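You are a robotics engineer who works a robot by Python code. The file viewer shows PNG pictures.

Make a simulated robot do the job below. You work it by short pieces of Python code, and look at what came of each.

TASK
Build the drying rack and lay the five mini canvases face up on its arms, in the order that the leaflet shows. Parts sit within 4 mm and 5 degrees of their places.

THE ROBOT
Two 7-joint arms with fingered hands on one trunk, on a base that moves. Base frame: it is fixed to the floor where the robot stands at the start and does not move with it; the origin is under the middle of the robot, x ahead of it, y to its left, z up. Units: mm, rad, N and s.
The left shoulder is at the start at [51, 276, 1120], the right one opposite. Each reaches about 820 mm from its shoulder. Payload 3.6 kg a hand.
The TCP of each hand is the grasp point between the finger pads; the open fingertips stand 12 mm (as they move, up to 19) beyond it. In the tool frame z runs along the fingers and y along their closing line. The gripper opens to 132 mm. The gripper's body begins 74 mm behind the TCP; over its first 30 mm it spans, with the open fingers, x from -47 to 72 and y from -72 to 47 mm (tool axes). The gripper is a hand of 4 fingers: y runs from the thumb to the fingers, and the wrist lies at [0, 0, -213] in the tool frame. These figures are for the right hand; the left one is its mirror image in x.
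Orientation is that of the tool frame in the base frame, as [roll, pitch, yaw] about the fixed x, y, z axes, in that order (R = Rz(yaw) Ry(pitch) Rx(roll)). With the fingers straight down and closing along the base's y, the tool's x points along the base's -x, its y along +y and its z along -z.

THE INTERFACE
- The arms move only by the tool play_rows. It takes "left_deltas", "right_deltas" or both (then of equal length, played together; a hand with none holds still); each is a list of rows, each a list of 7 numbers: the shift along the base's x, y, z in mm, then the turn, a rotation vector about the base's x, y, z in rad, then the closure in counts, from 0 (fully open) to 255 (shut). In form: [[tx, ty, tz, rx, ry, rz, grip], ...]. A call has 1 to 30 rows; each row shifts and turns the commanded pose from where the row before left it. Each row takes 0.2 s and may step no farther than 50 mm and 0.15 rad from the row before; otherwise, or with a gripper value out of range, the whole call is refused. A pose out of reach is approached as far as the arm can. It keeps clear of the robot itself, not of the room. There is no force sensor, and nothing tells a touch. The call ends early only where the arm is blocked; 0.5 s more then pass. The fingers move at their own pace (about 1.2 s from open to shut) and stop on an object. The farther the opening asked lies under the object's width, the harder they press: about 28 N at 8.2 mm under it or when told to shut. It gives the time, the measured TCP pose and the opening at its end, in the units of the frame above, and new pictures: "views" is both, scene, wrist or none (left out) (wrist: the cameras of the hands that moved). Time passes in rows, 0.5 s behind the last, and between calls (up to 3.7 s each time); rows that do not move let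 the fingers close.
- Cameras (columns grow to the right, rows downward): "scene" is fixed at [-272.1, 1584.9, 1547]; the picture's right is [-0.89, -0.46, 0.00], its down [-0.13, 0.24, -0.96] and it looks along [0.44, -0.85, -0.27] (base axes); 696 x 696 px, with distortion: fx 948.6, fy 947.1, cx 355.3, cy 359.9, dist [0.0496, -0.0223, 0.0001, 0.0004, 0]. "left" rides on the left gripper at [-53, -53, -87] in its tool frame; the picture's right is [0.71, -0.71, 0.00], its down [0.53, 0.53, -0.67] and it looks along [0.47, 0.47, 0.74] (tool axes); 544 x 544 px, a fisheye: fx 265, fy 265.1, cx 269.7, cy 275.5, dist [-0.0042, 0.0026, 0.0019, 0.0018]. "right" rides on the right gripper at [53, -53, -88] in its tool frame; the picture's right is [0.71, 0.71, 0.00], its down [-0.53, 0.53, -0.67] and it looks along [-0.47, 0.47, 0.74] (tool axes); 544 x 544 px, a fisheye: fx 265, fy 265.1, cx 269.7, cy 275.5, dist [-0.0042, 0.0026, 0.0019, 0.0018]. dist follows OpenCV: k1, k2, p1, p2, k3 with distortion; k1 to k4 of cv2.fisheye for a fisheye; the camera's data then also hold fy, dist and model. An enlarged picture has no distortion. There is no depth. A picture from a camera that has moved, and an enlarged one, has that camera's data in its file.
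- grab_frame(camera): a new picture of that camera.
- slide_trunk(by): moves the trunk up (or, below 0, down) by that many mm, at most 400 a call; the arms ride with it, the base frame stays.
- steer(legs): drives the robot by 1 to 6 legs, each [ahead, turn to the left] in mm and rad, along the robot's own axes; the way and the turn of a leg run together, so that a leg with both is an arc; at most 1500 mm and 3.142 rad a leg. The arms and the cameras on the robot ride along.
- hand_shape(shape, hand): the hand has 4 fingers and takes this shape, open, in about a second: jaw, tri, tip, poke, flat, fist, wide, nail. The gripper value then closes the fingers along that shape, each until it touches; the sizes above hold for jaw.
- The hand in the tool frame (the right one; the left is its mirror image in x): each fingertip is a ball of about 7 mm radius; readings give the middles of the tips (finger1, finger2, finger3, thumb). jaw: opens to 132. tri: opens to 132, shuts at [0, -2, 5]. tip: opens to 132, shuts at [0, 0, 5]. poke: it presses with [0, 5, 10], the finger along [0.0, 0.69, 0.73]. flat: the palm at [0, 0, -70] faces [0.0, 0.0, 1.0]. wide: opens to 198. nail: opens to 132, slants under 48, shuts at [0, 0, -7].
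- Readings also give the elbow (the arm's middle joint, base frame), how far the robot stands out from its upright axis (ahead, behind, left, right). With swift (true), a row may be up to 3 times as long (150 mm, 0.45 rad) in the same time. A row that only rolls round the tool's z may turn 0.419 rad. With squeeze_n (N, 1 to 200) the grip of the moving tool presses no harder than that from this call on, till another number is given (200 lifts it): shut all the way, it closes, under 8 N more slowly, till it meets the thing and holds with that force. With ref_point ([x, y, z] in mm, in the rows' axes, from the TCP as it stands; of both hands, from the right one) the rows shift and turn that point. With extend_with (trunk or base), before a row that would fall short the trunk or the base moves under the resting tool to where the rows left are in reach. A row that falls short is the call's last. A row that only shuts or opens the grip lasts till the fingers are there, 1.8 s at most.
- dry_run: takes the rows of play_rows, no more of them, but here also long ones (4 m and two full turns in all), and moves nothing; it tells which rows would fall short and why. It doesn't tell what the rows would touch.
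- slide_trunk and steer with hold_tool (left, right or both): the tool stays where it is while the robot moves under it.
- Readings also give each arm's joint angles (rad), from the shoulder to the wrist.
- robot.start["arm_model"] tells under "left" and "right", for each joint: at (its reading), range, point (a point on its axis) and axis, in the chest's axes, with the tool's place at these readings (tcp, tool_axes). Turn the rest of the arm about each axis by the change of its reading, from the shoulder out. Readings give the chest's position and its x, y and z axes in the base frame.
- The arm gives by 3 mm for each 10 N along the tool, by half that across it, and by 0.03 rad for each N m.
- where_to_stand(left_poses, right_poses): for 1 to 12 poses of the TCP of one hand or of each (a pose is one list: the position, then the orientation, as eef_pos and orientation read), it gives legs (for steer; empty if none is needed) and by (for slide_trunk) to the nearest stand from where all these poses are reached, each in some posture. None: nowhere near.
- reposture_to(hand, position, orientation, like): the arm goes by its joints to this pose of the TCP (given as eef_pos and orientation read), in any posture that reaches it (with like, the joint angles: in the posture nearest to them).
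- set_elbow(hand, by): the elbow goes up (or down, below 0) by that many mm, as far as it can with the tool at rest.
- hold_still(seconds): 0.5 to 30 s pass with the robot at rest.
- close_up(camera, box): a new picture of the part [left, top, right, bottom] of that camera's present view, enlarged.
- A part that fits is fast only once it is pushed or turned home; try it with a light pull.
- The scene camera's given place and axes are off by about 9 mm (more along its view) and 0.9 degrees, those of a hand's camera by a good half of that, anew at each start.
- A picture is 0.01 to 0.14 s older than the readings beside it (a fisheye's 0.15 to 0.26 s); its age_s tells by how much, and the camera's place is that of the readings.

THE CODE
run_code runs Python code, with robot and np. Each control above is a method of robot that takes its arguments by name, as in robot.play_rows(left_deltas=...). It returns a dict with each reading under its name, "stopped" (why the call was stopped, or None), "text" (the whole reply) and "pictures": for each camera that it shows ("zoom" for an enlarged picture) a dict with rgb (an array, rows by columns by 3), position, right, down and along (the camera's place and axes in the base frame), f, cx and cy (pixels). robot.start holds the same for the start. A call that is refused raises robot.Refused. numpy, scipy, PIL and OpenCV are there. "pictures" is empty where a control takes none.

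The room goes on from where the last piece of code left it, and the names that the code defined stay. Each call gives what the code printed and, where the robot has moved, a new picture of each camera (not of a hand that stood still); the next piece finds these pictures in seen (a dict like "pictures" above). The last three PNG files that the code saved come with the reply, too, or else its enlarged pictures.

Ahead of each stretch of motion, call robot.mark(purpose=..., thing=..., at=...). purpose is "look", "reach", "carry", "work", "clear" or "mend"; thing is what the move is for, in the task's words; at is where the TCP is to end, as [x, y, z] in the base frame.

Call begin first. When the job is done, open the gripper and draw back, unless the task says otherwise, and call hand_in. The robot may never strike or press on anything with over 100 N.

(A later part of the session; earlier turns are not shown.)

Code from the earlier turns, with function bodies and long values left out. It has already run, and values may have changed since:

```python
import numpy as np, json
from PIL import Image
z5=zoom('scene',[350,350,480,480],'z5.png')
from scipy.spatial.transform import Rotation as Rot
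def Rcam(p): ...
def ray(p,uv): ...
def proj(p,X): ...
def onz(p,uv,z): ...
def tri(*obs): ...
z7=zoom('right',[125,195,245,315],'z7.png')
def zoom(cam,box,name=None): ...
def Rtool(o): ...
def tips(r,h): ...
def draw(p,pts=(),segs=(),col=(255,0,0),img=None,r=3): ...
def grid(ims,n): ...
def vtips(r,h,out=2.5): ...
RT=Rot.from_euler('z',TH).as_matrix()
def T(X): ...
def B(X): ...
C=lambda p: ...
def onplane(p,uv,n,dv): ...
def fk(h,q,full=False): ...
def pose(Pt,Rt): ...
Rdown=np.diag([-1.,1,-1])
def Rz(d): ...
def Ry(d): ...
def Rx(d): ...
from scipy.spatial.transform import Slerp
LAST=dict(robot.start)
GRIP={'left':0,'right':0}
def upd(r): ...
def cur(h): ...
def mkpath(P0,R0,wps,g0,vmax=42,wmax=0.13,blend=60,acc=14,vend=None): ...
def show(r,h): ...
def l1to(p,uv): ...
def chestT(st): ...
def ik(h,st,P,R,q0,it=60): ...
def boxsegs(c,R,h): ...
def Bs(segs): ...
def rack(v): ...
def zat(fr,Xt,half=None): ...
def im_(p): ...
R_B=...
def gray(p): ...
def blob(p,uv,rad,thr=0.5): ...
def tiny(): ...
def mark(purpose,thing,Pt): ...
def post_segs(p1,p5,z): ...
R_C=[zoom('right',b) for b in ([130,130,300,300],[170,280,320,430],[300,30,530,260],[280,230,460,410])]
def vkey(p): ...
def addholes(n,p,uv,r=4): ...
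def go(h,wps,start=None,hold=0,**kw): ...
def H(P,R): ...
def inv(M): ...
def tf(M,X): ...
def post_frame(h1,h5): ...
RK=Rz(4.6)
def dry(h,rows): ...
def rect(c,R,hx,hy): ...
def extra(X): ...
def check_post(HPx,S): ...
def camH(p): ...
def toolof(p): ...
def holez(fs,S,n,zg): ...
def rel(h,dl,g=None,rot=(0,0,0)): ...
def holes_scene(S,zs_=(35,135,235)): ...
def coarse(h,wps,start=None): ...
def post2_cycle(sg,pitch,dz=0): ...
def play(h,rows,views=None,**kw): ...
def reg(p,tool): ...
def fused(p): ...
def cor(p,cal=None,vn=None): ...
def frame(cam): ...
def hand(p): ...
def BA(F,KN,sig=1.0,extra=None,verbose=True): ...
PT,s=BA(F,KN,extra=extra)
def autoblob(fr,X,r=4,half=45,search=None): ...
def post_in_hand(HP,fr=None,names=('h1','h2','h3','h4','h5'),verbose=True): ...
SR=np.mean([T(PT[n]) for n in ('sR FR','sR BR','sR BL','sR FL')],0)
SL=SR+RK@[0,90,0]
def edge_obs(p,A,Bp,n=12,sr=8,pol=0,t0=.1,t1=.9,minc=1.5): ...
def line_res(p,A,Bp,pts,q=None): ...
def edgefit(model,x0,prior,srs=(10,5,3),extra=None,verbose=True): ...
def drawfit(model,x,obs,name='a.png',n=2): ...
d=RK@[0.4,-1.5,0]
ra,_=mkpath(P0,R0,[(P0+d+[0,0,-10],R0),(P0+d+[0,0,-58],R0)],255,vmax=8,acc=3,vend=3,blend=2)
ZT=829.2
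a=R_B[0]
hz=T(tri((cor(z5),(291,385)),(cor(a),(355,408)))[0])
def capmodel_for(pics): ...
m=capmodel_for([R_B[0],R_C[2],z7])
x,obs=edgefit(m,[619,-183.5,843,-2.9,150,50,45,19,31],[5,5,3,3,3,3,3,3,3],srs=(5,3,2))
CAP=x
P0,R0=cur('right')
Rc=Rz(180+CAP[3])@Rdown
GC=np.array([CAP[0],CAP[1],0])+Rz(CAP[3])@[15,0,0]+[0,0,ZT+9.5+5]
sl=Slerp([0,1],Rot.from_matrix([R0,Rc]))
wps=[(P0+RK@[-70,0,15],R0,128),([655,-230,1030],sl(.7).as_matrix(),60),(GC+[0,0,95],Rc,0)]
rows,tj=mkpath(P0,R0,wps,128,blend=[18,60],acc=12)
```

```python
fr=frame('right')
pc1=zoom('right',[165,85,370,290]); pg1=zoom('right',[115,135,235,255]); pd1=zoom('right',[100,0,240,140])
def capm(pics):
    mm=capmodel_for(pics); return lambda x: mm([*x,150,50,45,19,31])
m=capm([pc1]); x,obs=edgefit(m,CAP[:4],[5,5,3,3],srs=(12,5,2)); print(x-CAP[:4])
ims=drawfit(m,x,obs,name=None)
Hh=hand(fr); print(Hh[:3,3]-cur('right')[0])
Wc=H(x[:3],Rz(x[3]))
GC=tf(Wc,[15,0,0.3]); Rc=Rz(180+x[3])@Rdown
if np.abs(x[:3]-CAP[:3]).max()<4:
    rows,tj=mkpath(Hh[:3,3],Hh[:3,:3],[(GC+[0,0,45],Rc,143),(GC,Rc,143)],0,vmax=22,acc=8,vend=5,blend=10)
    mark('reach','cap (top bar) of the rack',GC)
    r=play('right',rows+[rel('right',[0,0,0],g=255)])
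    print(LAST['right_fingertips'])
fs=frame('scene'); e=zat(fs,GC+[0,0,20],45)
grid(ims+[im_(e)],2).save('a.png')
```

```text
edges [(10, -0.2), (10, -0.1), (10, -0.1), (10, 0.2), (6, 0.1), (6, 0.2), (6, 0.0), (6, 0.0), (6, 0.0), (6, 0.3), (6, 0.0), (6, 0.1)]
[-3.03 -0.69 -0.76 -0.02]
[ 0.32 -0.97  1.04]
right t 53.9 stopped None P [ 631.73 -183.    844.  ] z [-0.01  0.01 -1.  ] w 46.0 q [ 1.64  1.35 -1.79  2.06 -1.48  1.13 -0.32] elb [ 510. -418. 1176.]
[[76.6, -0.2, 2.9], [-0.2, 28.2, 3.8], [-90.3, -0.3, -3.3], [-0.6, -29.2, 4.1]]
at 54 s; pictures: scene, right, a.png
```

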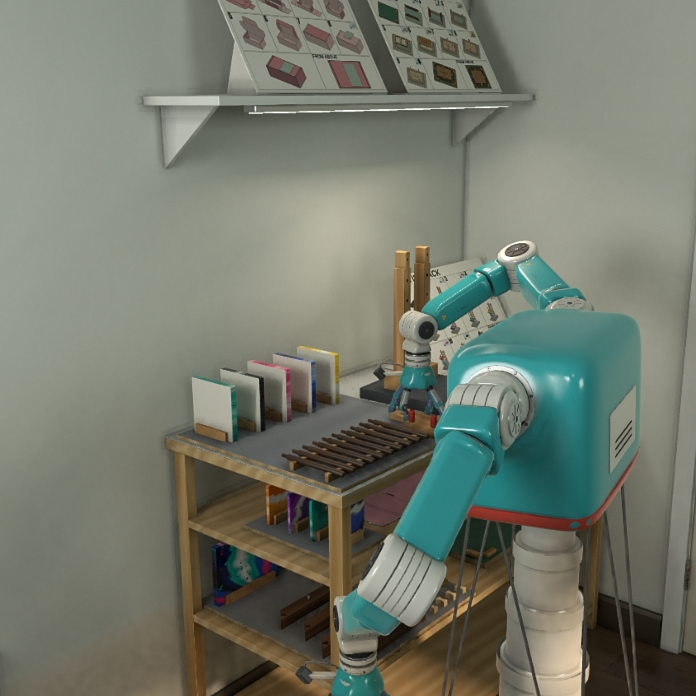

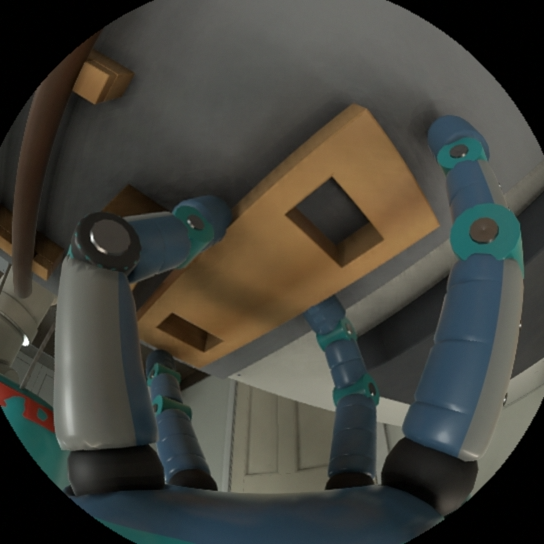

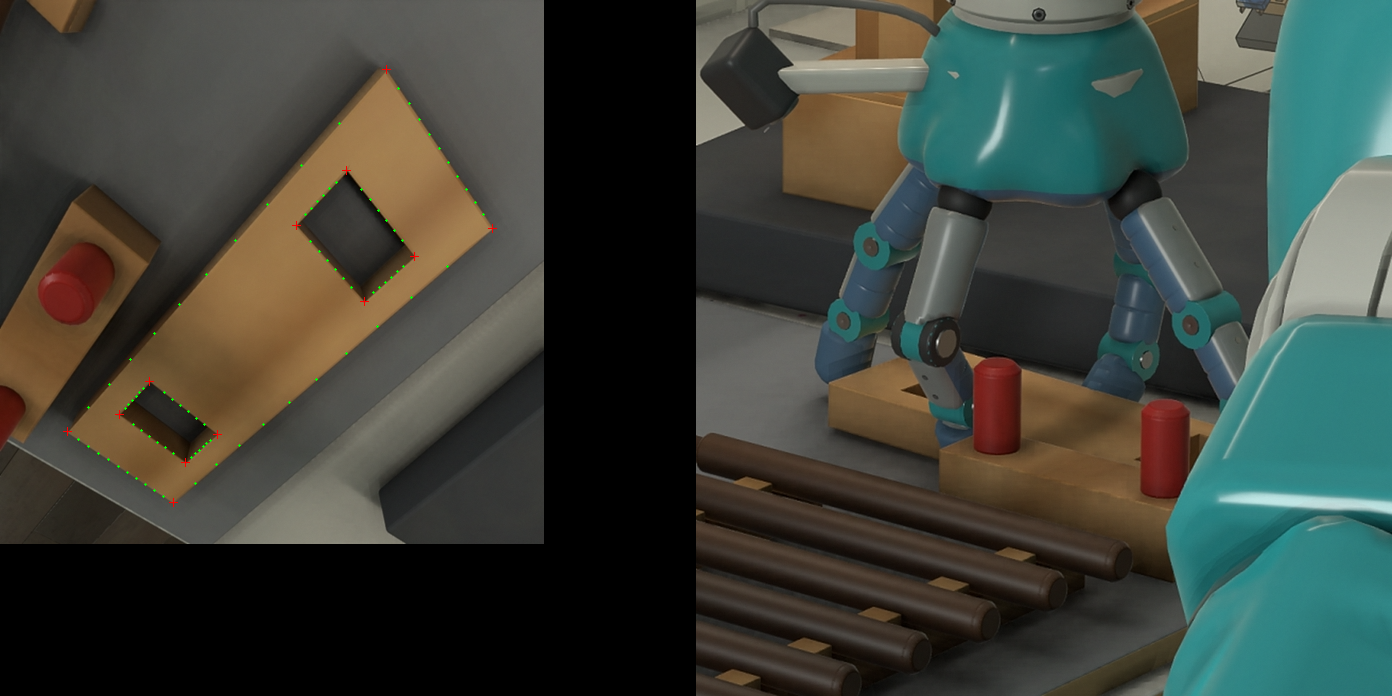

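```python
def cap_in_hand(HC,srs=(14,6,2),name='a.png'):
    fr=frame('right'); Hh=hand(fr)
    pa=zoom('right',[265,90,455,280]); pb=zoom('right',[120,255,280,415])
    def M(x): return HC@H(x[:3],Rot.from_rotvec(np.radians(x[3:])).as_matrix())
    def m(x):
        W=Hh@M(x); t=lambda v: tf(W,v); out=[]
        for A,Bp in rect([45,0,0],np.eye(3),9.5,15.5): out.append((pa,t(A),t(Bp),dict(n=6,t0=.15,t1=.85)))
        for A,Bp in rect([-45,0,0],np.eye(3),9.5,15.5): out.append((pb,t(A),t(Bp),dict(n=6,t0=.15,t1=.85,k=.6)))
        out+=[(pa,t([75,-25,0]),t([75,25,0]),{}),(pa,t([75,25,0]),t([35,25,0]),{}),(pa,t([75,-25,0]),t([35,-25,0]),{}),(pb,t([-75,-25,0]),t([-5,-25,0]),dict(k=.6)),(pb,t([-75,-25,0]),t([-75,15,0]),dict(k=.6))]
        return out
    x,obs=edgefit(m,np.zeros(6),[4,4,4,5,5,5],srs=srs); print('change',x)
    drawfit(m,x,obs,name=name); return M(x),Hh
HC,Hh=cap_in_hand(inv(H(GC,Rc))@Wc,name=None); print(HC)
mark('carry','cap (top bar) of the rack',SR+RK@[0,30,280])
P0,R0=cur('right')
r=go('right',[(P0+[0,0,45],R0,255)],vmax=15,acc=6)
print(LAST['right_fingertips'])
HC1,Hh=cap_in_hand(HC,srs=(25,12,5,2)); print(HC1, Rot.from_matrix((Hh@HC1)[:3,:3]).as_euler('xyz',degrees=True))
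```

```text
edges [(6, 0.0), (6, 0.4), (6, -0.2), (6, 0.4), (6, 0.1), (6, -0.0), (6, 0.1), (3, 0.0), (12, -0.1), (12, 0.1), (12, 0.0), (12, 0.0), (7, 0.0)]
change [ 0.18  0.2   0.16 -0.34 -1.31  0.34]
[[  1.    -0.01  -0.02 -14.82]
 [ -0.01  -1.    -0.01  -0.2 ]
 [ -0.02   0.01  -1.     0.14]
 [  0.     0.     0.     1.  ]]
right t 55.4 stopped None P [ 631.57 -183.65  886.2 ] z [ 0.  0. -1.] w 46.0 q [ 1.71  1.4  -1.74  2.07 -1.4   1.23 -0.35] elb [ 499. -424. 1193.]
[[74.6, -0.1, 4.1], [-0.2, 28.2, 3.8], [-81.9, -0.2, 1.3], [-0.6, -29.2, 4.1]]
edges [(6, -1.0), (5, 0.2), (6, 0.1), (6, -0.5), (1, 0.2), (2, 0.0), (5, -0.2), (1, 0.6), (6, -0.1), (12, -0.3), (10, -0.4), (2, -0.3), (2, -0.1)]
change [-0.52  0.62  0.44 -0.1  -2.62 -0.9 ]
[[  1.     0.01  -0.07 -15.35]
 [  0.01  -1.    -0.01  -0.83]
 [ -0.07   0.01  -1.    -0.28]
 [  0.     0.     0.     1.  ]] [-0.27 -3.9  -3.6 ]
at 55 s; pictures: scene, right, a.png
```

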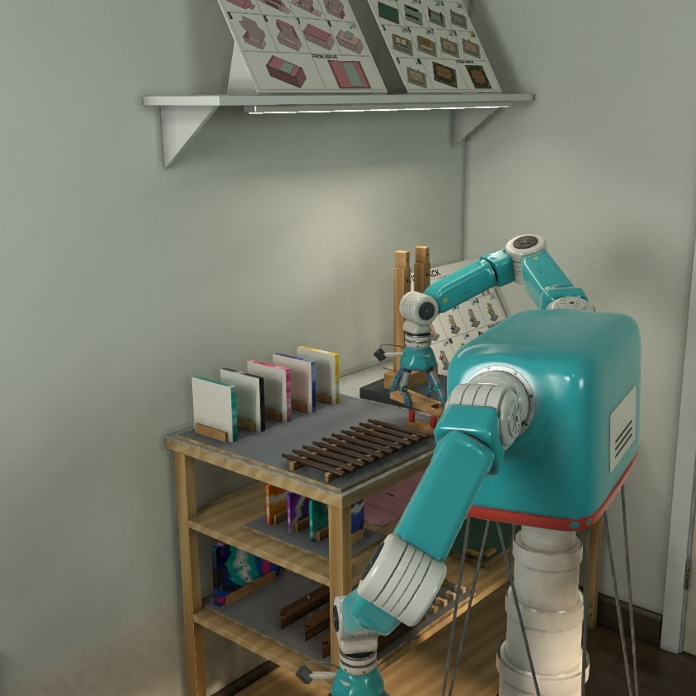

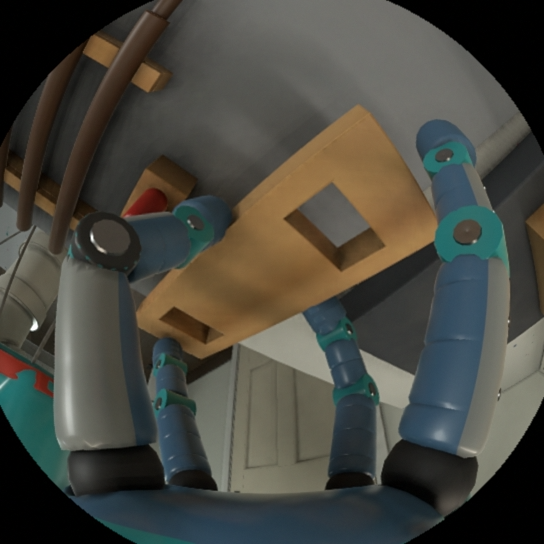

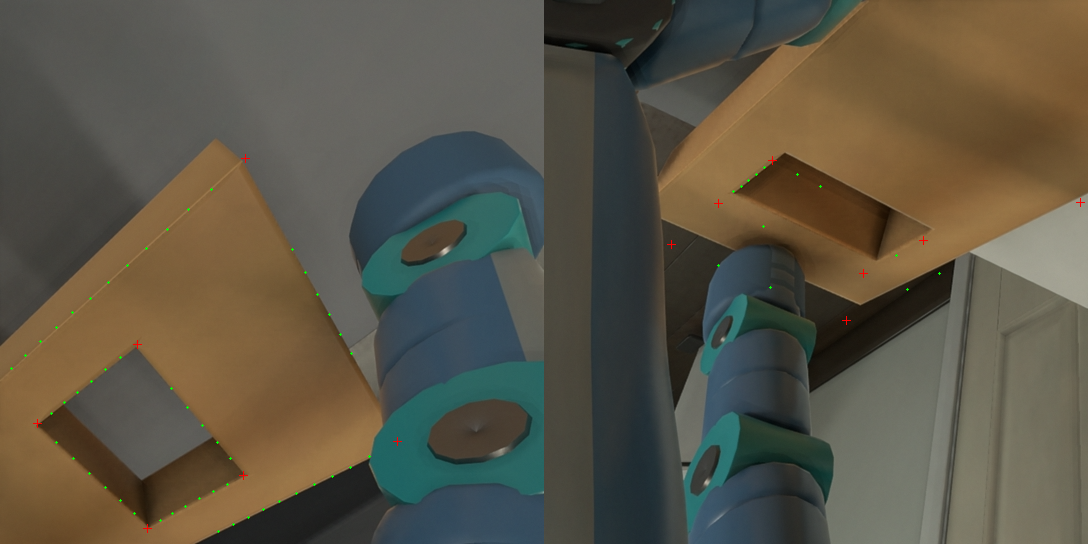

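```python
HC1,Hh=cap_in_hand(HC@H([0,0,0],Ry(-5.5)),srs=(16,8,4,2),name=None)
r=go('right',[(cur('right')[0]+[0,0,0.01],cur('right')[1],255)]) if False else None
r=upd(robot.slide_trunk(by=200)); show(r,'right'); print([l for l in r['text'].split('\n') if l.startswith(('chest','trunk','right_fingertips','left_eef','left_elbow'))], r['stopped'])
HC2,Hh=cap_in_hand(HC1,srs=(16,8,4,2)); print(HC2, Rot.from_matrix((Hh@HC2)[:3,:3]).as_euler('xyz',degrees=True))
```

```text
edges [(6, -0.1), (6, 0.6), (6, 0.3), (6, 0.1), (4, -0.4), (6, -0.0), (6, -0.4), 0, (11, -0.1), (12, 0.1), (10, -0.3), (5, -0.1), (8, -0.0)]
change [-0.59 -0.06 -1.12  0.26  0.89 -0.03]
right t 58.4 stopped None P [ 631.66 -183.12 1085.4 ] z [ 0.  0. -1.] w 46.0 q [ 1.25  1.33 -1.2   2.02 -1.5   1.48 -0.34] elb [ 493. -438. 1327.]
['left_eef_pos: [359.4, 397.6, 748.0]', 'left_elbow: [165.7, 548.1, 1117.0]', 'right_fingertips: [[74.6, -0.1, 4.1], [-0.2, 28.2, 3.8], [-81.9, -0.2, 1.3], [-0.6, -29.2, 4.1]]', 'trunk travel left (down, up): [-560.0, 116.0]', 'chest position: [171.0, -0.7, 1280.1]', 'chest axes: [[1.0, 0.0, -0.0041], [0.0, 1.0, 0.0], [0.0041, 0.0, 1.0]]'] None
edges [(6, -0.0), (6, 0.4), (6, 0.2), (6, 0.2), (6, -0.0), (6, 0.0), (6, -0.1), 0, (11, -0.0), (12, 0.2), (10, -0.1), (11, 0.1), (8, 0.1)]
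change [ 0.   -0.04 -0.02 -0.07 -0.02  0.03]
[[  0.99  -0.01  -0.1  -15.27]
 [ -0.01  -1.    -0.    -0.1 ]
 [ -0.1    0.    -0.99   1.34]
 [  0.     0.     0.     1.  ]] [-0.03 -5.93 -2.7 ]
at 58 s; pictures: scene, right, left, a.png
```

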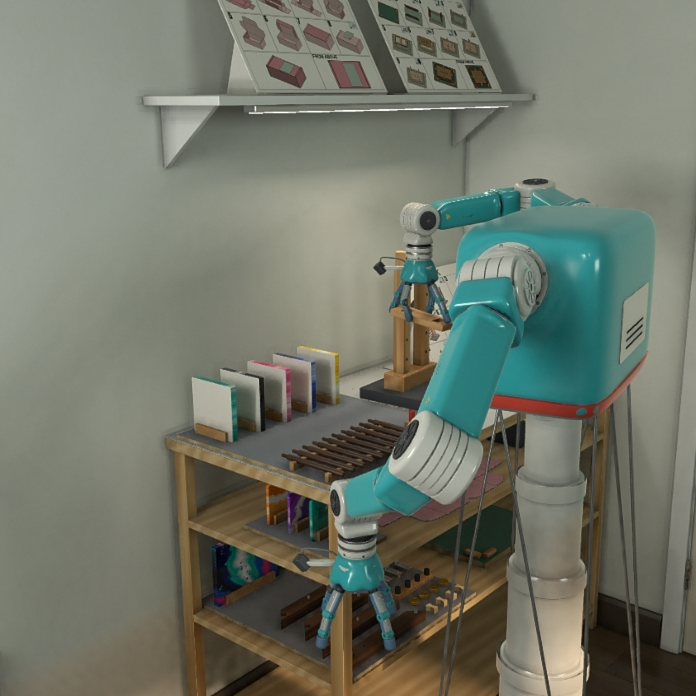

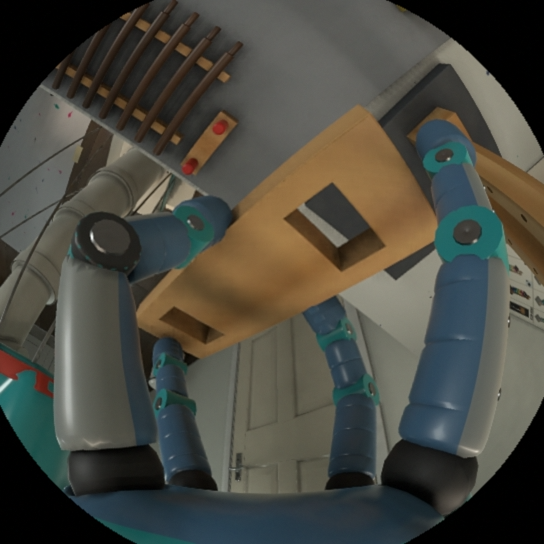

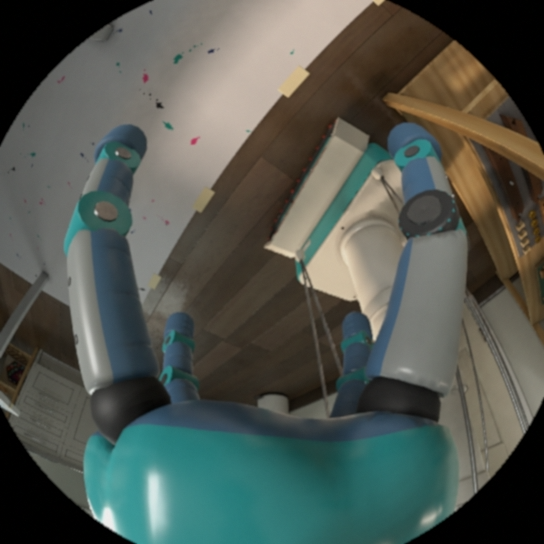

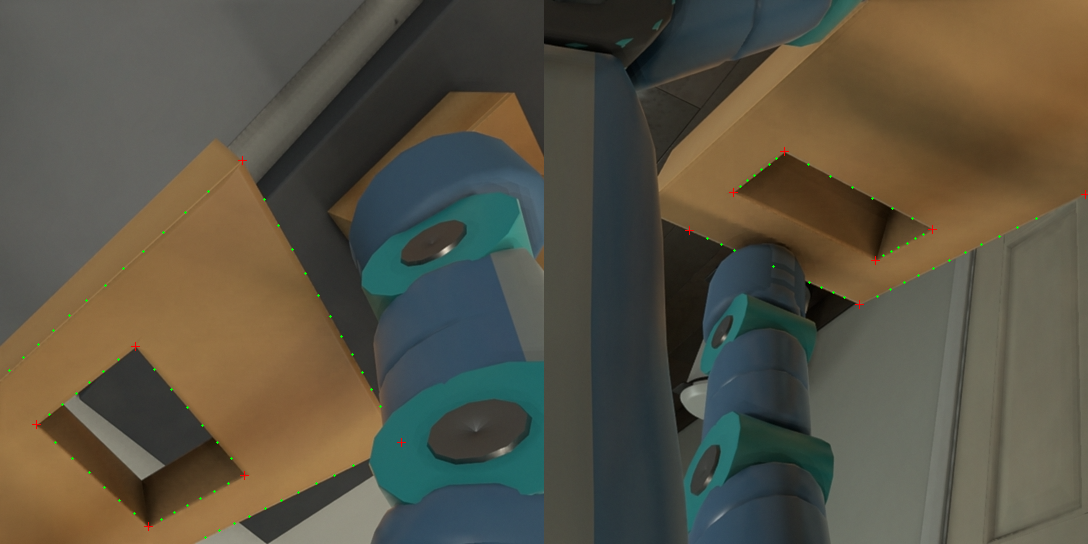

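```python
fs=frame('scene'); q=cor(fs)
bk=T(onplane(q,(143,104),RT[:,0],1035)); print('shelf back-left underside',bk,'front',T(onplane(q,(221,105),RT[:,1],bk[1])))
RC0=(SR+SL)/2-[0,0,40]   # rack origin: between the posts, on the base plate
def rk(v): return RC0+RK@np.array(v,float)
for S in (SL,SR): print(holes_scene(S,(35,235,286.5)))
Wt=H(rk([0,0,345+12+14]),Rz(4.6-90)); tgt=Wt@inv(HC2)
P0,R0=Hh[:3,3],Hh[:3,:3]; sl=Slerp([0,1],Rot.from_matrix([R0,tgt[:3,:3]]))
wps=[([650,-225,1238],sl(.45).as_matrix(),255),(tgt[:3,3]+[-8,8,16],tgt[:3,:3]),(tgt[:3,3],tgt[:3,:3])]
rows,tj=mkpath(P0,R0,wps,255,blend=[60,10],vmax=32,wmax=.11,acc=10,vend=7)
for p,R in tj: print(p.round(),tf(H(p,R)@HC2,[75,0,-14]).round(),tf(H(p,R)@HC2,[-75,0,-14]).round())
dry('right',rows+[rel('right',[0,0,-28])]*2); tiny()
```

```text
shelf back-left underside [1035.    230.55 1545.86] front [ 797.31  230.55 1544.38]
[[1.24, 35.39], None, None]
[[0.03, 35.06], None, None]
[ 633. -185. 1091.] [ 693. -189. 1083.] [ 544. -178. 1068.]
[ 634. -188. 1104.] [ 694. -196. 1096.] [ 546. -177. 1081.]
[ 636. -194. 1125.] [ 696. -207. 1116.] [ 550. -175. 1103.]
[ 639. -201. 1149.] [ 697. -219. 1140.] [ 555. -173. 1128.]
[ 642. -207. 1173.] [ 698. -232. 1164.] [ 561. -171. 1153.]
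[ 645. -214. 1197.] [ 698. -244. 1188.] [ 569. -169. 1177.]
[ 651. -224. 1217.] [ 701. -259. 1207.] [ 580. -171. 1197.]
[ 661. -237. 1230.] [ 706. -277. 1219.] [ 595. -176. 1211.]
[ 675. -253. 1237.] [ 716. -298. 1226.] [ 615. -186. 1219.]
[ 692. -273. 1238.] [ 728. -321. 1226.] [ 640. -200. 1220.]
[ 710. -293. 1237.] [ 740. -345. 1226.] [ 665. -215. 1221.]
[ 728. -313. 1237.] [ 753. -368. 1225.] [ 691. -231. 1222.]
[ 746. -333. 1237.] [ 765. -390. 1224.] [ 718. -248. 1222.]
[ 763. -354. 1237.] [ 776. -412. 1224.] [ 745. -265. 1222.]
[ 778. -370. 1237.] [ 786. -429. 1223.] [ 766. -280. 1223.]
[ 788. -381. 1233.] [ 793. -440. 1219.] [ 780. -291. 1219.]
[ 792. -386. 1225.] [ 797. -445. 1211.] [ 785. -296. 1211.]
[ 794. -388. 1221.] [ 799. -447. 1207.] [ 787. -298. 1207.]
20 rows; every row is in reach
at 58 s; pictures: scene, a.png
```

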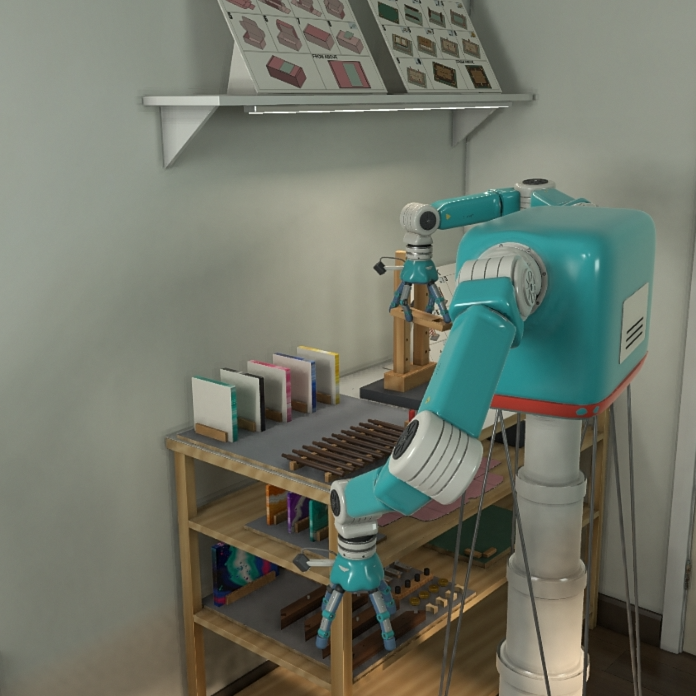

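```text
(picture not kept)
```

```python
mark('carry','cap (top bar) of the rack',tgt[:3,3]-[0,0,52])
r=play('right',rows)
HC3,Hh=cap_in_hand(HC2,srs=(10,4,2),name=None)
Wc=Hh@HC3; print('cap in rack frame',RK.T@(Wc[:3,3]-RC0),Rot.from_matrix(Rz(4.6-90).T@Wc[:3,:3]).as_rotvec()*57.3)
fs=frame('scene'); fr=frame('right')
e1=zat(fs,rk([0,0,345]),42); e2=zoom('right',[180,110,420,350])
def tenon(sy,off=(0,0)): 
    c=rk([off[0],45*sy+off[1],0]); return rect(c+[0,0,345],RK,13,7)+rect(c+[0,0,343],RK,15,9)+rect(c+[0,0,305],RK,15,15)
capseg=boxsegs(tf(Wc,[0,0,-7]),Wc[:3,:3],np.array([75,25,7]))
grid([draw(cor(e1),[a for a,b in Bs(tenon(1)+tenon(-1)+capseg)]),draw(cor(e2),[a for a,b in Bs(tenon(1)+tenon(-1))])],2).save('a.png')
```

```text
right t 63.1 stopped None P [ 795.14 -387.78 1222.5 ] z [-0.01  0.1  -0.99] w 45.6 q [ 1.49  1.25 -1.18  0.78 -1.44  1.81  0.03] elb [ 515. -403. 1365.]
edges [(6, 0.2), (6, 0.5), (6, 0.0), (5, 0.5), (6, -0.0), (5, 0.4), (6, -0.0), (4, 0.2), (10, -0.1), (12, 0.0), (10, 0.0), (12, -0.1), (8, -0.0)]
change [ 0.01  0.1   0.06  0.09 -0.21  0.04]
cap in rack frame [  0.69  -0.89 372.65] [-0.1  -0.36  0.27]
at 63 s; pictures: scene, right, a.png
```

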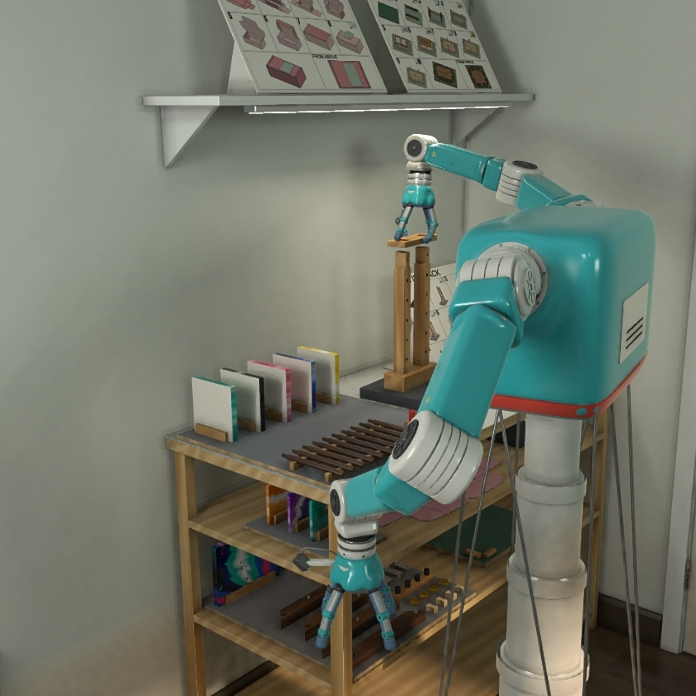

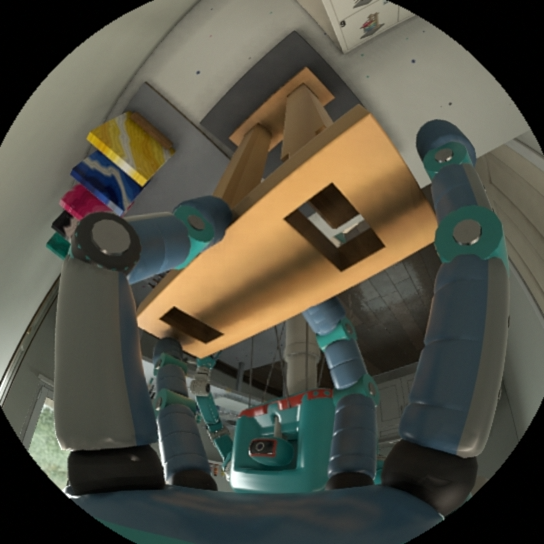

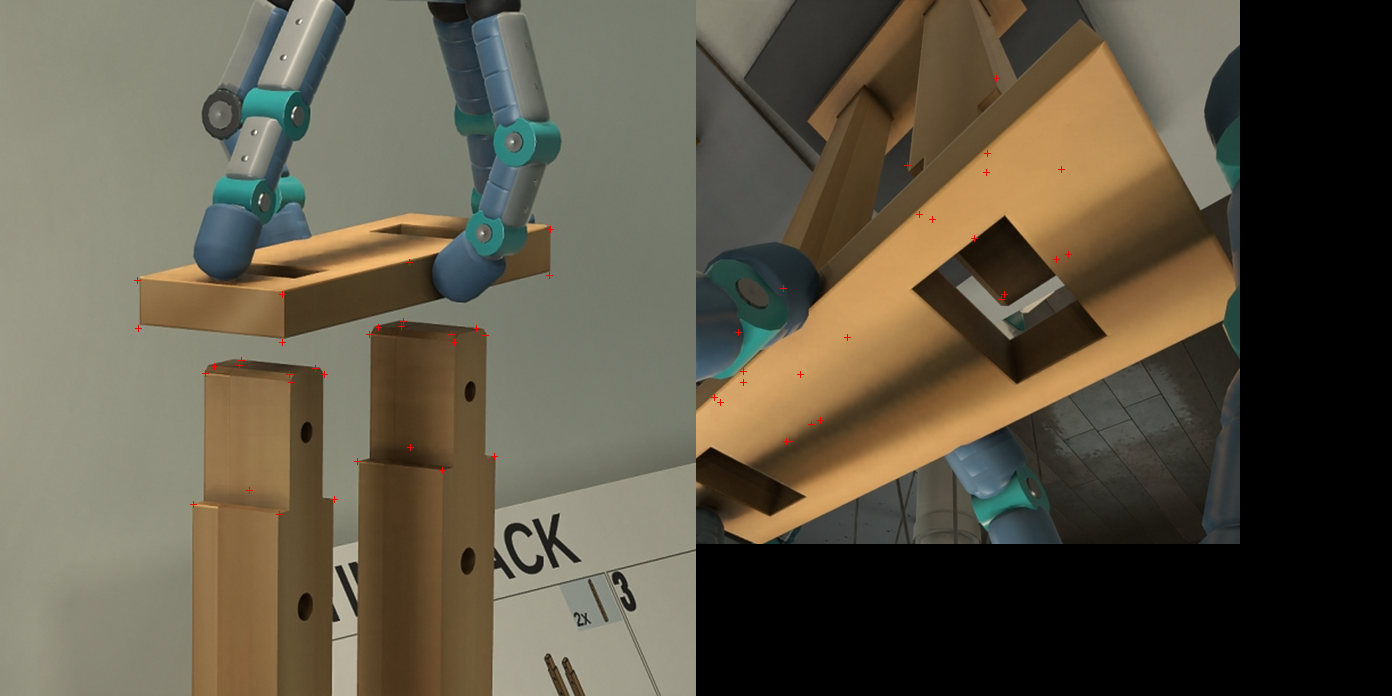

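```python
e3=zoom('right',[265,120,375,230+0]); e4=zoom('right',[285,170,385,270])
def joint_cap(e1,e3,e4,Hh,HC,name='a.png',srs=(14,7,3)):
    # x: hand shift(3), hand turn(3), right top(2), left top(2)
    def m(x):
        D=H(Hh[:3,3]+x[:3],Rot.from_rotvec(np.radians(x[3:6])).as_matrix()@Hh[:3,:3]); W=D@HC; back=Hh@inv(D); out=[]
        c=lambda v: tf(W,v)
        # cap axes: x -> rack -y, y -> rack +x
        for A,Bp,o in (([-75,25,0],[-75,25,-13],dict(n=4,t0=.2,t1=.8)),([-75,-25,0],[-75,-25,-13],dict(n=4,t0=.2,t1=.8)),([75,-25,0],[75,-25,-13],dict(n=4,t0=.2,t1=.8)),
                       ([-75,25,0],[-75,-25,0],{}),([-75,-25,0],[-15,-25,0],{}),([-75,25,-13],[-75,-25,-13],{})):
            out.append((e1,c(A),c(Bp),dict(o,k=.4)))
        for sy,off in ((-1,x[6:8]),(1,x[8:10])):
            t=lambda v: rk([v[0]+off[0],v[1]+45*sy+off[1],v[2]])
            for a,b in ((15,9),(-15,9),(-15,-9)): out.append((e1,t([a,b,308]),t([a,b,340]),dict(n=8,k=.4)))
            if sy==-1:
                h=lambda v: tf(back,t(v))
                out+=[(e4,h([-15,9,342.7]),h([-15,-2,342.7]),dict(n=8,t0=.15)),(e4,h([-15,9,342.7]),h([-2,9,342.7]),dict(n=8,t0=.15)),
                      (e3,h([15,15,305]),h([15,15,200]),dict(n=8,t0=.05)),(e3,h([15,-15,305]),h([15,-15,200]),dict(n=8,t0=.05))]
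        return out
    x,obs=edgefit(m,np.zeros(10),[1.5,1.5,1.5,.1,.1,.1,1,1,1,1],srs=srs); drawfit(m,x,obs,name=name,n=3)
    W=H(Hh[:3,3]+x[:3],Rot.from_rotvec(np.radians(x[3:6])).as_matrix()@Hh[:3,:3])@HC
    for sy,off,mx in ((-1,x[6:8],45),(1,x[8:10],-45)): print('mortise - tenon',sy,RK.T@(tf(W,[mx,0,-13])-rk([off[0],45*sy+off[1],345])))
    print(x); return x,W
x,W=joint_cap(e1,e3,e4,Hh,HC3)
```

```text
edges [(2, 0.0), (4, -0.2), (2, -0.6), (5, 0.1), 0, (8, -0.2), (6, -0.1), (6, -0.3), (7, -0.0), (4, 0.6), 0, (8, -0.2), (2, 0.3), (8, -0.2), (4, 0.3), (7, -0.1)]
mortise - tenon -1 [ 1.92 -1.93 15.37]
mortise - tenon 1 [ 0.67 -2.5  14.95]
[ 0.94 -1.16  0.48  0.09  0.05  0.22 -0.09 -0.25  0.38  0.31]
at 63 s; pictures: none, as the robot has not moved
```

View /workdir/runs/start0/a.png

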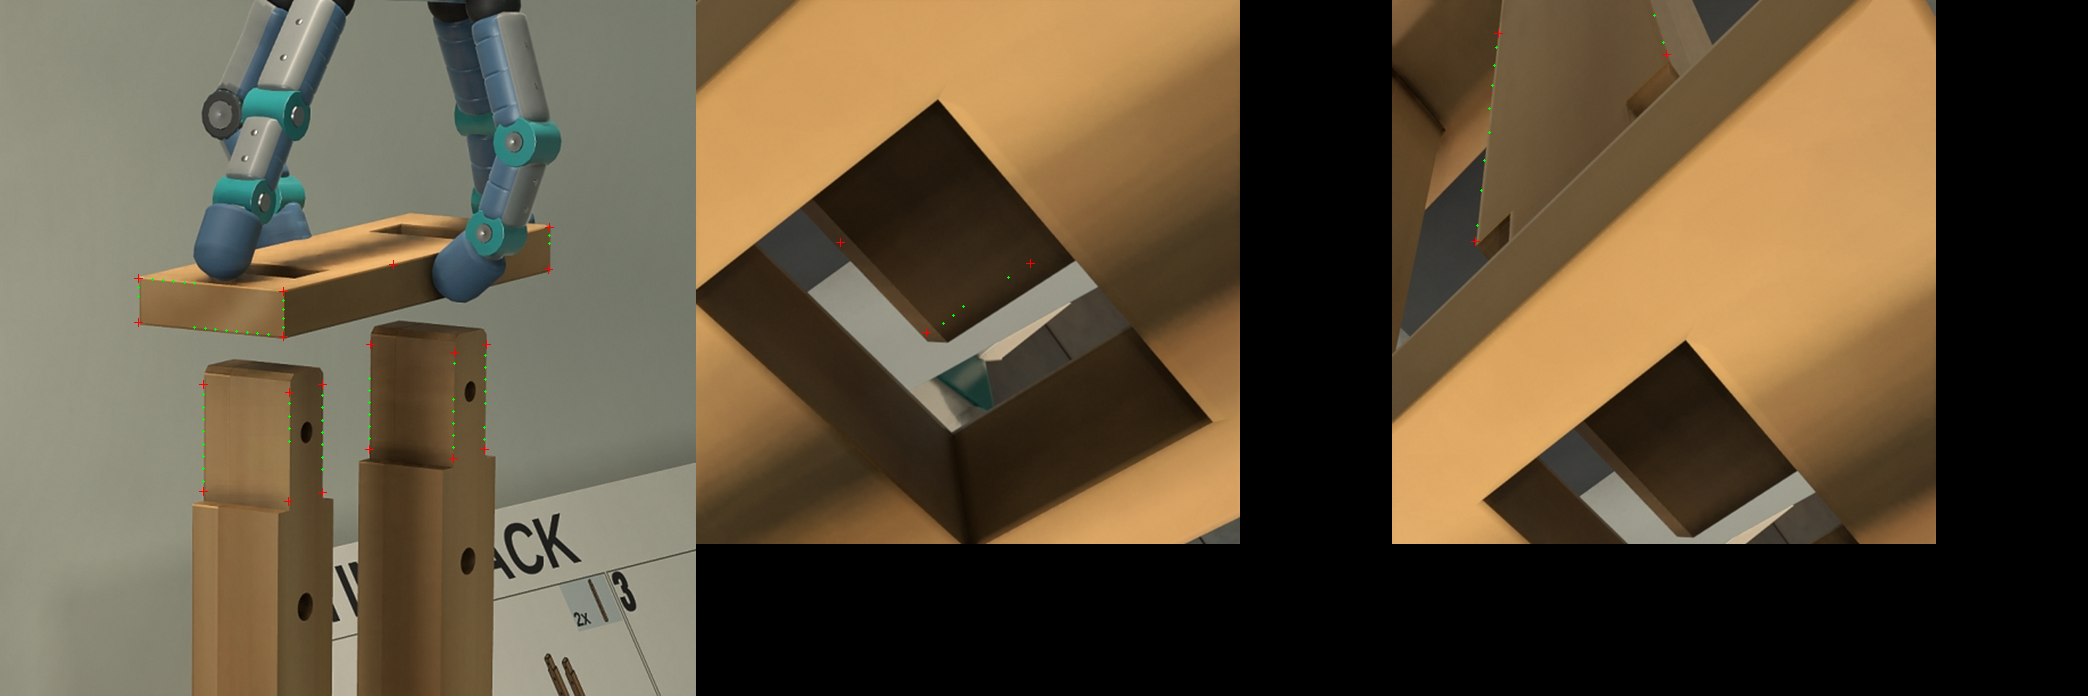

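```python
def nudge(h,d,rot=(0,0,0),about=None,n=2,g=None,**kw):
    """small move: d in rack axes, rot in degrees about rack axes, about = table point that turns in place"""
    P0,R0=cur(h); rv=RK@np.radians(rot); dd=RK@np.array(d,float)
    if about is not None: dd=dd+(Rot.from_rotvec(rv).apply(P0-about)-(P0-about))
    return [rel(h,dd/n,g=g,rot=rv/n)]*n
r=play('right',nudge('right',[-1.8,2.8,-11],(0,0,-.6),about=W[:3,3],n=3))
HC4,Hh=cap_in_hand(HC3,srs=(6,3,2),name=None)
fs=frame('scene'); fr=frame('right')
e1=zat(fs,rk([0,0,345]),42); e3=zoom('right',[265,120,375,230]); e4=zoom('right',[285,170,385,270])
def edge_obs(p,A,Bp,n=12,sr=8,pol=0,t0=.1,t1=.9,minc=1.5,_f=edge_obs): return _f(p,A,Bp,n,max(sr,3),pol,t0,t1,minc)
def drawfit(model,x,obs,name='a.png',n=2,_f=drawfit):
    ims=_f(model,x,obs,name=None)
    if name:
        G=grid(ims,min(n,len(ims)))
        if G.size[0]>1800: G=G.resize((1800,int(G.size[1]*1800/G.size[0])),Image.LANCZOS)
        G.save(name)
    return ims
x,W=joint_cap(e1,e3,e4,Hh,HC4,srs=(30,15,6))
```

```text
right t 64.1 stopped None P [ 792.04 -383.97 1211.7 ] z [-0.01  0.1  -0.99] w 46.0 q [ 1.46  1.27 -1.17  0.84 -1.42  1.79  0.07] elb [ 509. -409. 1359.]
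edges [(6, 0.2), (6, 0.5), (6, 0.0), (6, 0.5), (6, -0.0), (5, 0.4), (6, -0.0), (4, 0.0), (11, -0.1), (12, 0.0), (11, 0.0), (12, -0.1), (8, -0.0)]
change [ 0.01  0.06  0.02 -0.04 -0.02  0.02]
edges [(4, -0.6), (4, -0.1), 0, (12, -1.2), (12, -0.4), (12, 1.2), (8, 0.1), (8, -0.3), (8, 0.0), (8, 0.2), (8, 0.1), (8, -0.4), (1, -4.0), (8, -0.1), (8, 0.2), (8, -0.1)]
mortise - tenon -1 [0.75 0.94 4.15]
mortise - tenon 1 [0.05 0.61 3.66]
[ 2.91 -1.41 -0.35 -0.05  0.76  0.67 -0.21 -0.04  0.39  0.28]
at 64 s; pictures: scene, right, a.png
```

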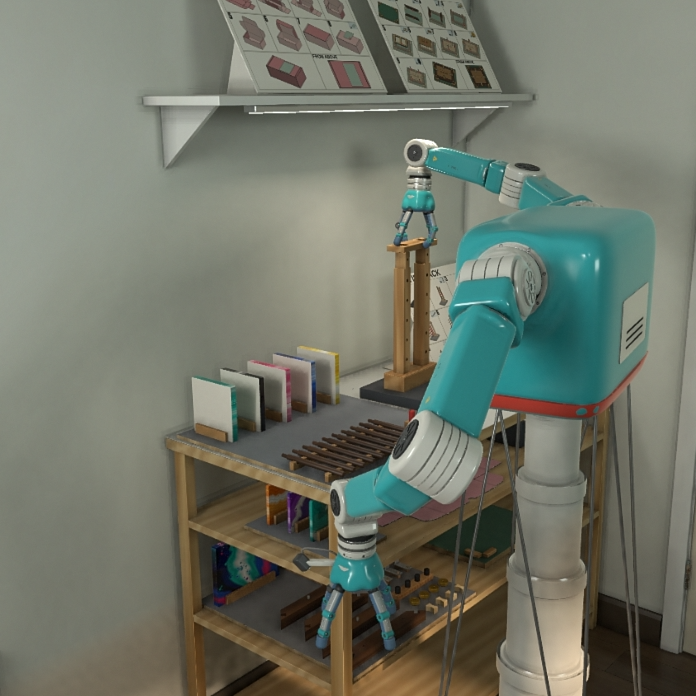

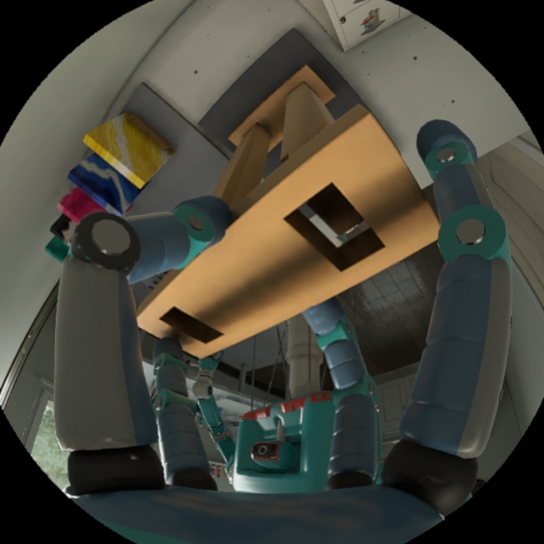

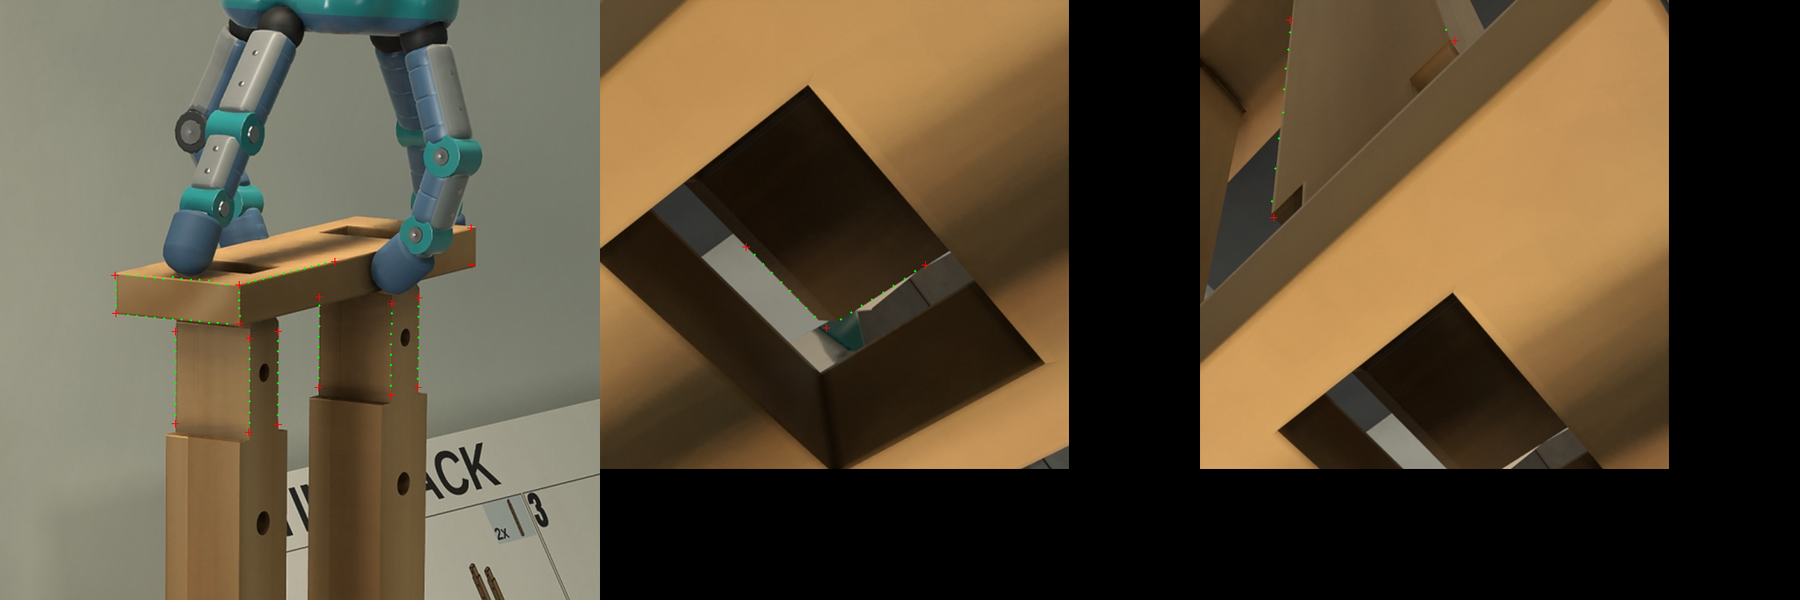

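```python
mark('work','cap onto the posts',cur('right')[0]+[0,0,-45])
rows=nudge('right',[-.2,-.6,-3],n=1)+nudge('right',[0,0,-8],n=2)+nudge('right',[0,0,-30],n=5)+nudge('right',[0,0,-4],n=2)
r=play('right',rows)
print(LAST['right_fingertips'])
fs=frame('scene'); e1=zat(fs,rk([0,0,325]),42)
seg=boxsegs(rk([0,0,305+6.5]),RK,np.array([25,75,6.5]))
draw(cor(e1),[a for a,b in Bs(seg)]).save('a.png')
```

```text
right t 66.5 stopped None P [ 791.19 -385.7  1168.9 ] z [-0.01  0.11 -0.99] w 46.2 q [ 1.36  1.29 -1.16  0.91 -1.4   1.7   0.09] elb [ 505. -421. 1341.]
[[74.8, -0.6, 4.2], [-0.1, 26.9, 3.8], [-84.7, -0.6, -0.8], [-0.6, -29.2, 4.1]]
at 67 s; pictures: scene, right, a.png
```

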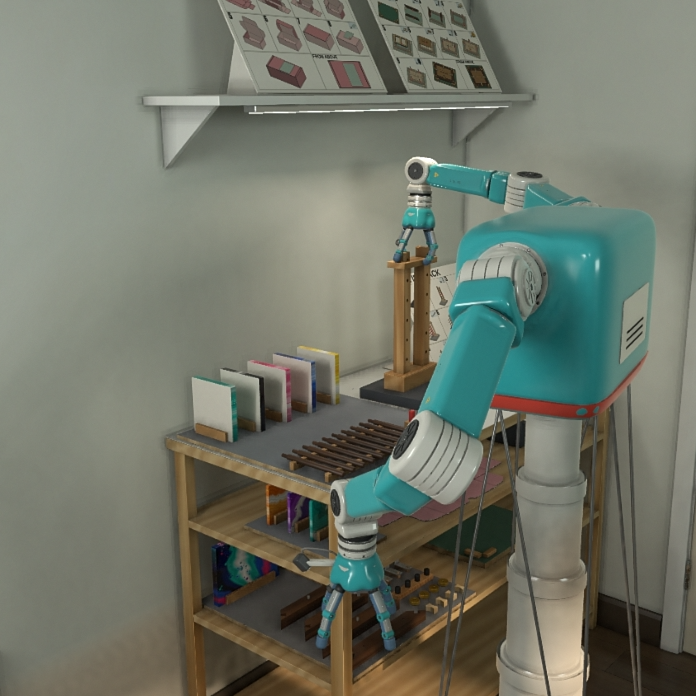

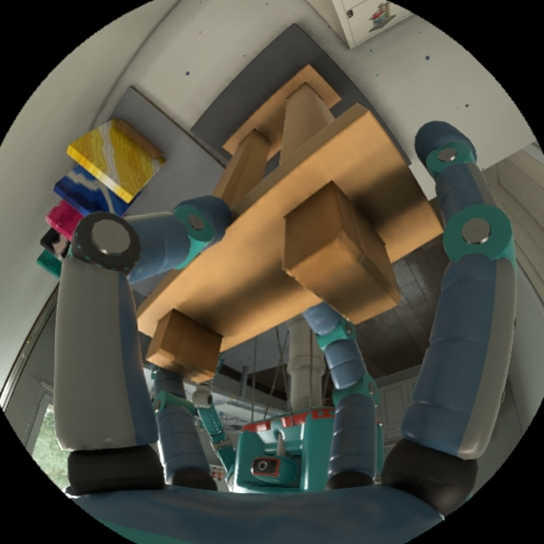

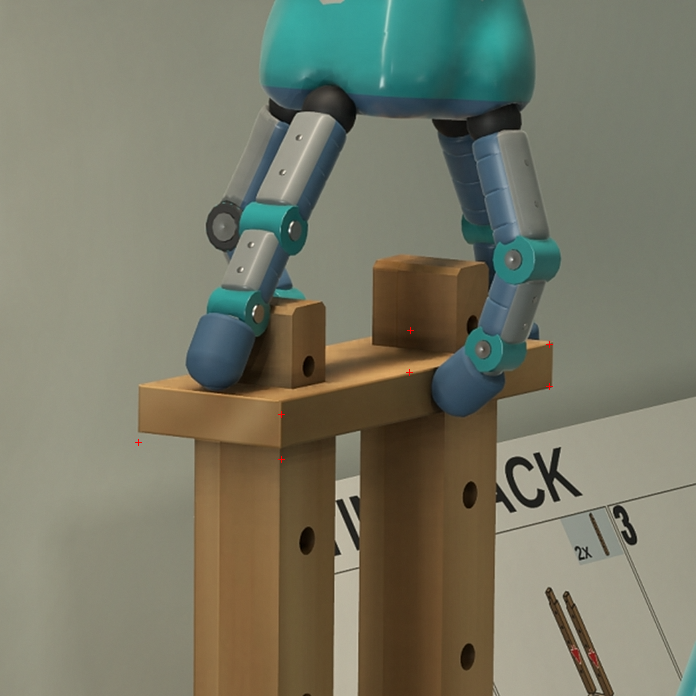

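```python
mark('clear','cap',cur('right')[0]+[0,0,60])
r=play('right',[rel('right',[0,0,0],g=110)])
print(LAST['right_fingertips'])
fs=frame('scene'); e1=zat(fs,rk([0,0,325]),42)
seg=boxsegs(rk([0,0,305+7]),RK,np.array([25,75,7]))
draw(cor(e1),[a for a,b in Bs(seg)]+[b for a,b in Bs(seg)]).save('a.png')
```

```text
right t 67.8 stopped None P [ 792.73 -386.17 1167.  ] z [-0.01  0.1  -0.99] w 73.9 q [ 1.36  1.29 -1.17  0.91 -1.4   1.69  0.1 ] elb [ 505. -421. 1341.]
[[94.2, 0.4, -8.0], [-0.2, 44.1, 5.1], [-95.0, -0.2, -8.1], [0.2, -44.4, 5.4]]
at 68 s; pictures: scene, right, a.png
```

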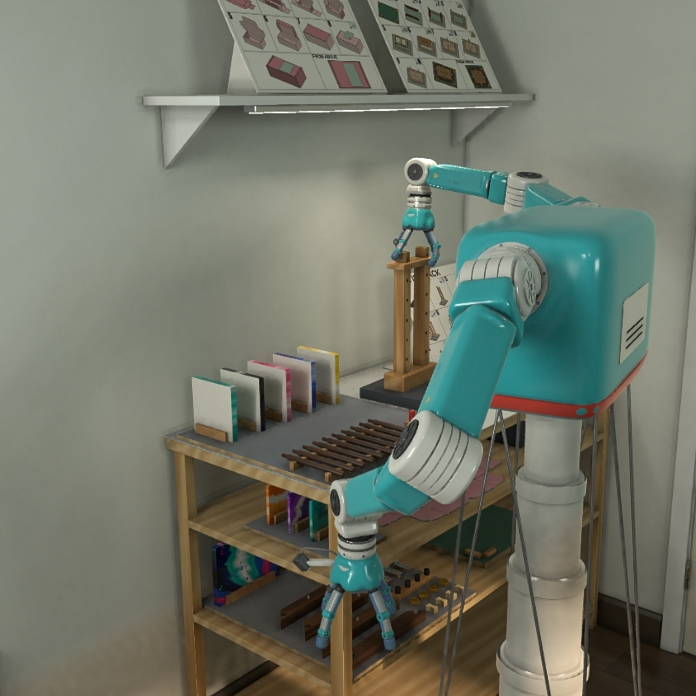

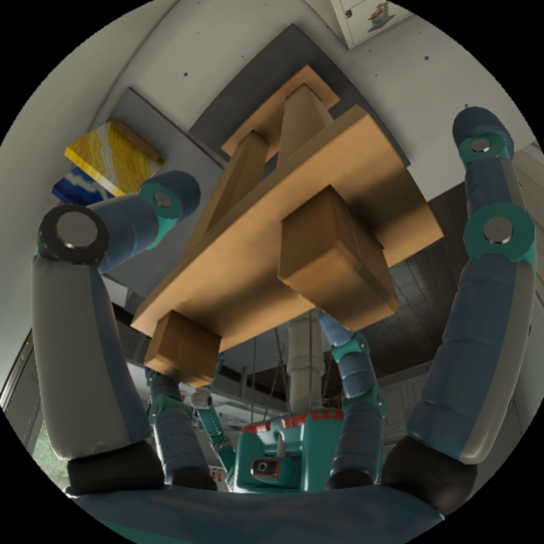

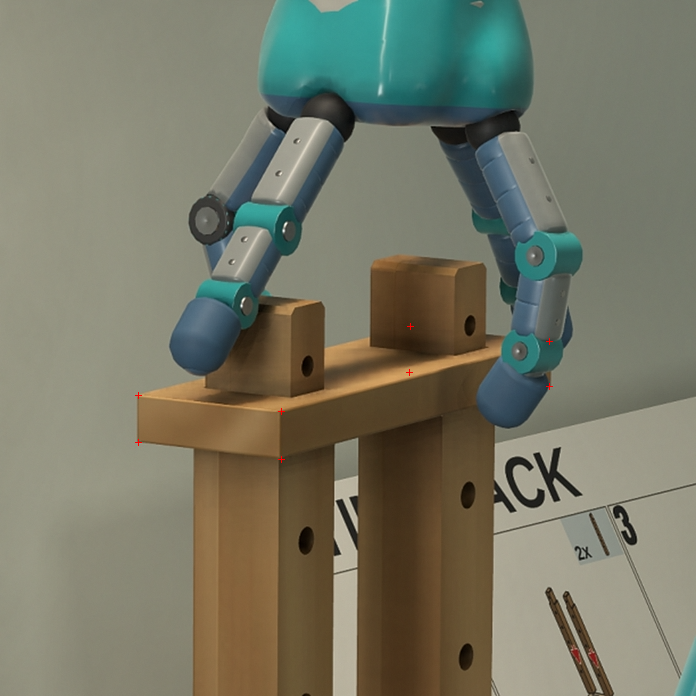

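```python
PEG=[T(PT['pegA top']),T(PT['pegB top'])]
Rpk=Rz(135+4.6)@Rdown; Rhor=RK@Ry(-90)@Rz(135)@Rdown
def peg_cycle(dz):
    up=np.array([0,0,dz]); P0,R0=cur('right')
    w=[(P0+[0,0,65],R0),(np.array([609,-131,1240.]),Rpk)]
    for pg,sy in zip(PEG,(-1,1)):
        hp=rk([-15,45*sy,326.5])
        w+=[(pg+[0,0,70]+up,Rpk),(pg+up,Rpk),(pg+[0,0,60]+up,Rpk),(hp+RK@[-110,20,-20]+up,RK@Ry(-80)@Rz(135)@Rdown),(hp+RK@[-60,0,0]+up,Rhor),(hp+RK@[-22,0,0]+up,Rhor),(hp+RK@[-80,0,0]+up,Rhor)]
    return w
for dz in (220,260,300,340): print(dz,end=' '); dry('right',coarse('right',peg_cycle(dz)))
tiny()
```

```text
220 16 rows; every row is in reach
260 16 rows; every row is in reach
300 16 rows; every row is in reach
340 16 rows; every row is in reach
at 68 s; pictures: scene, a.png
```

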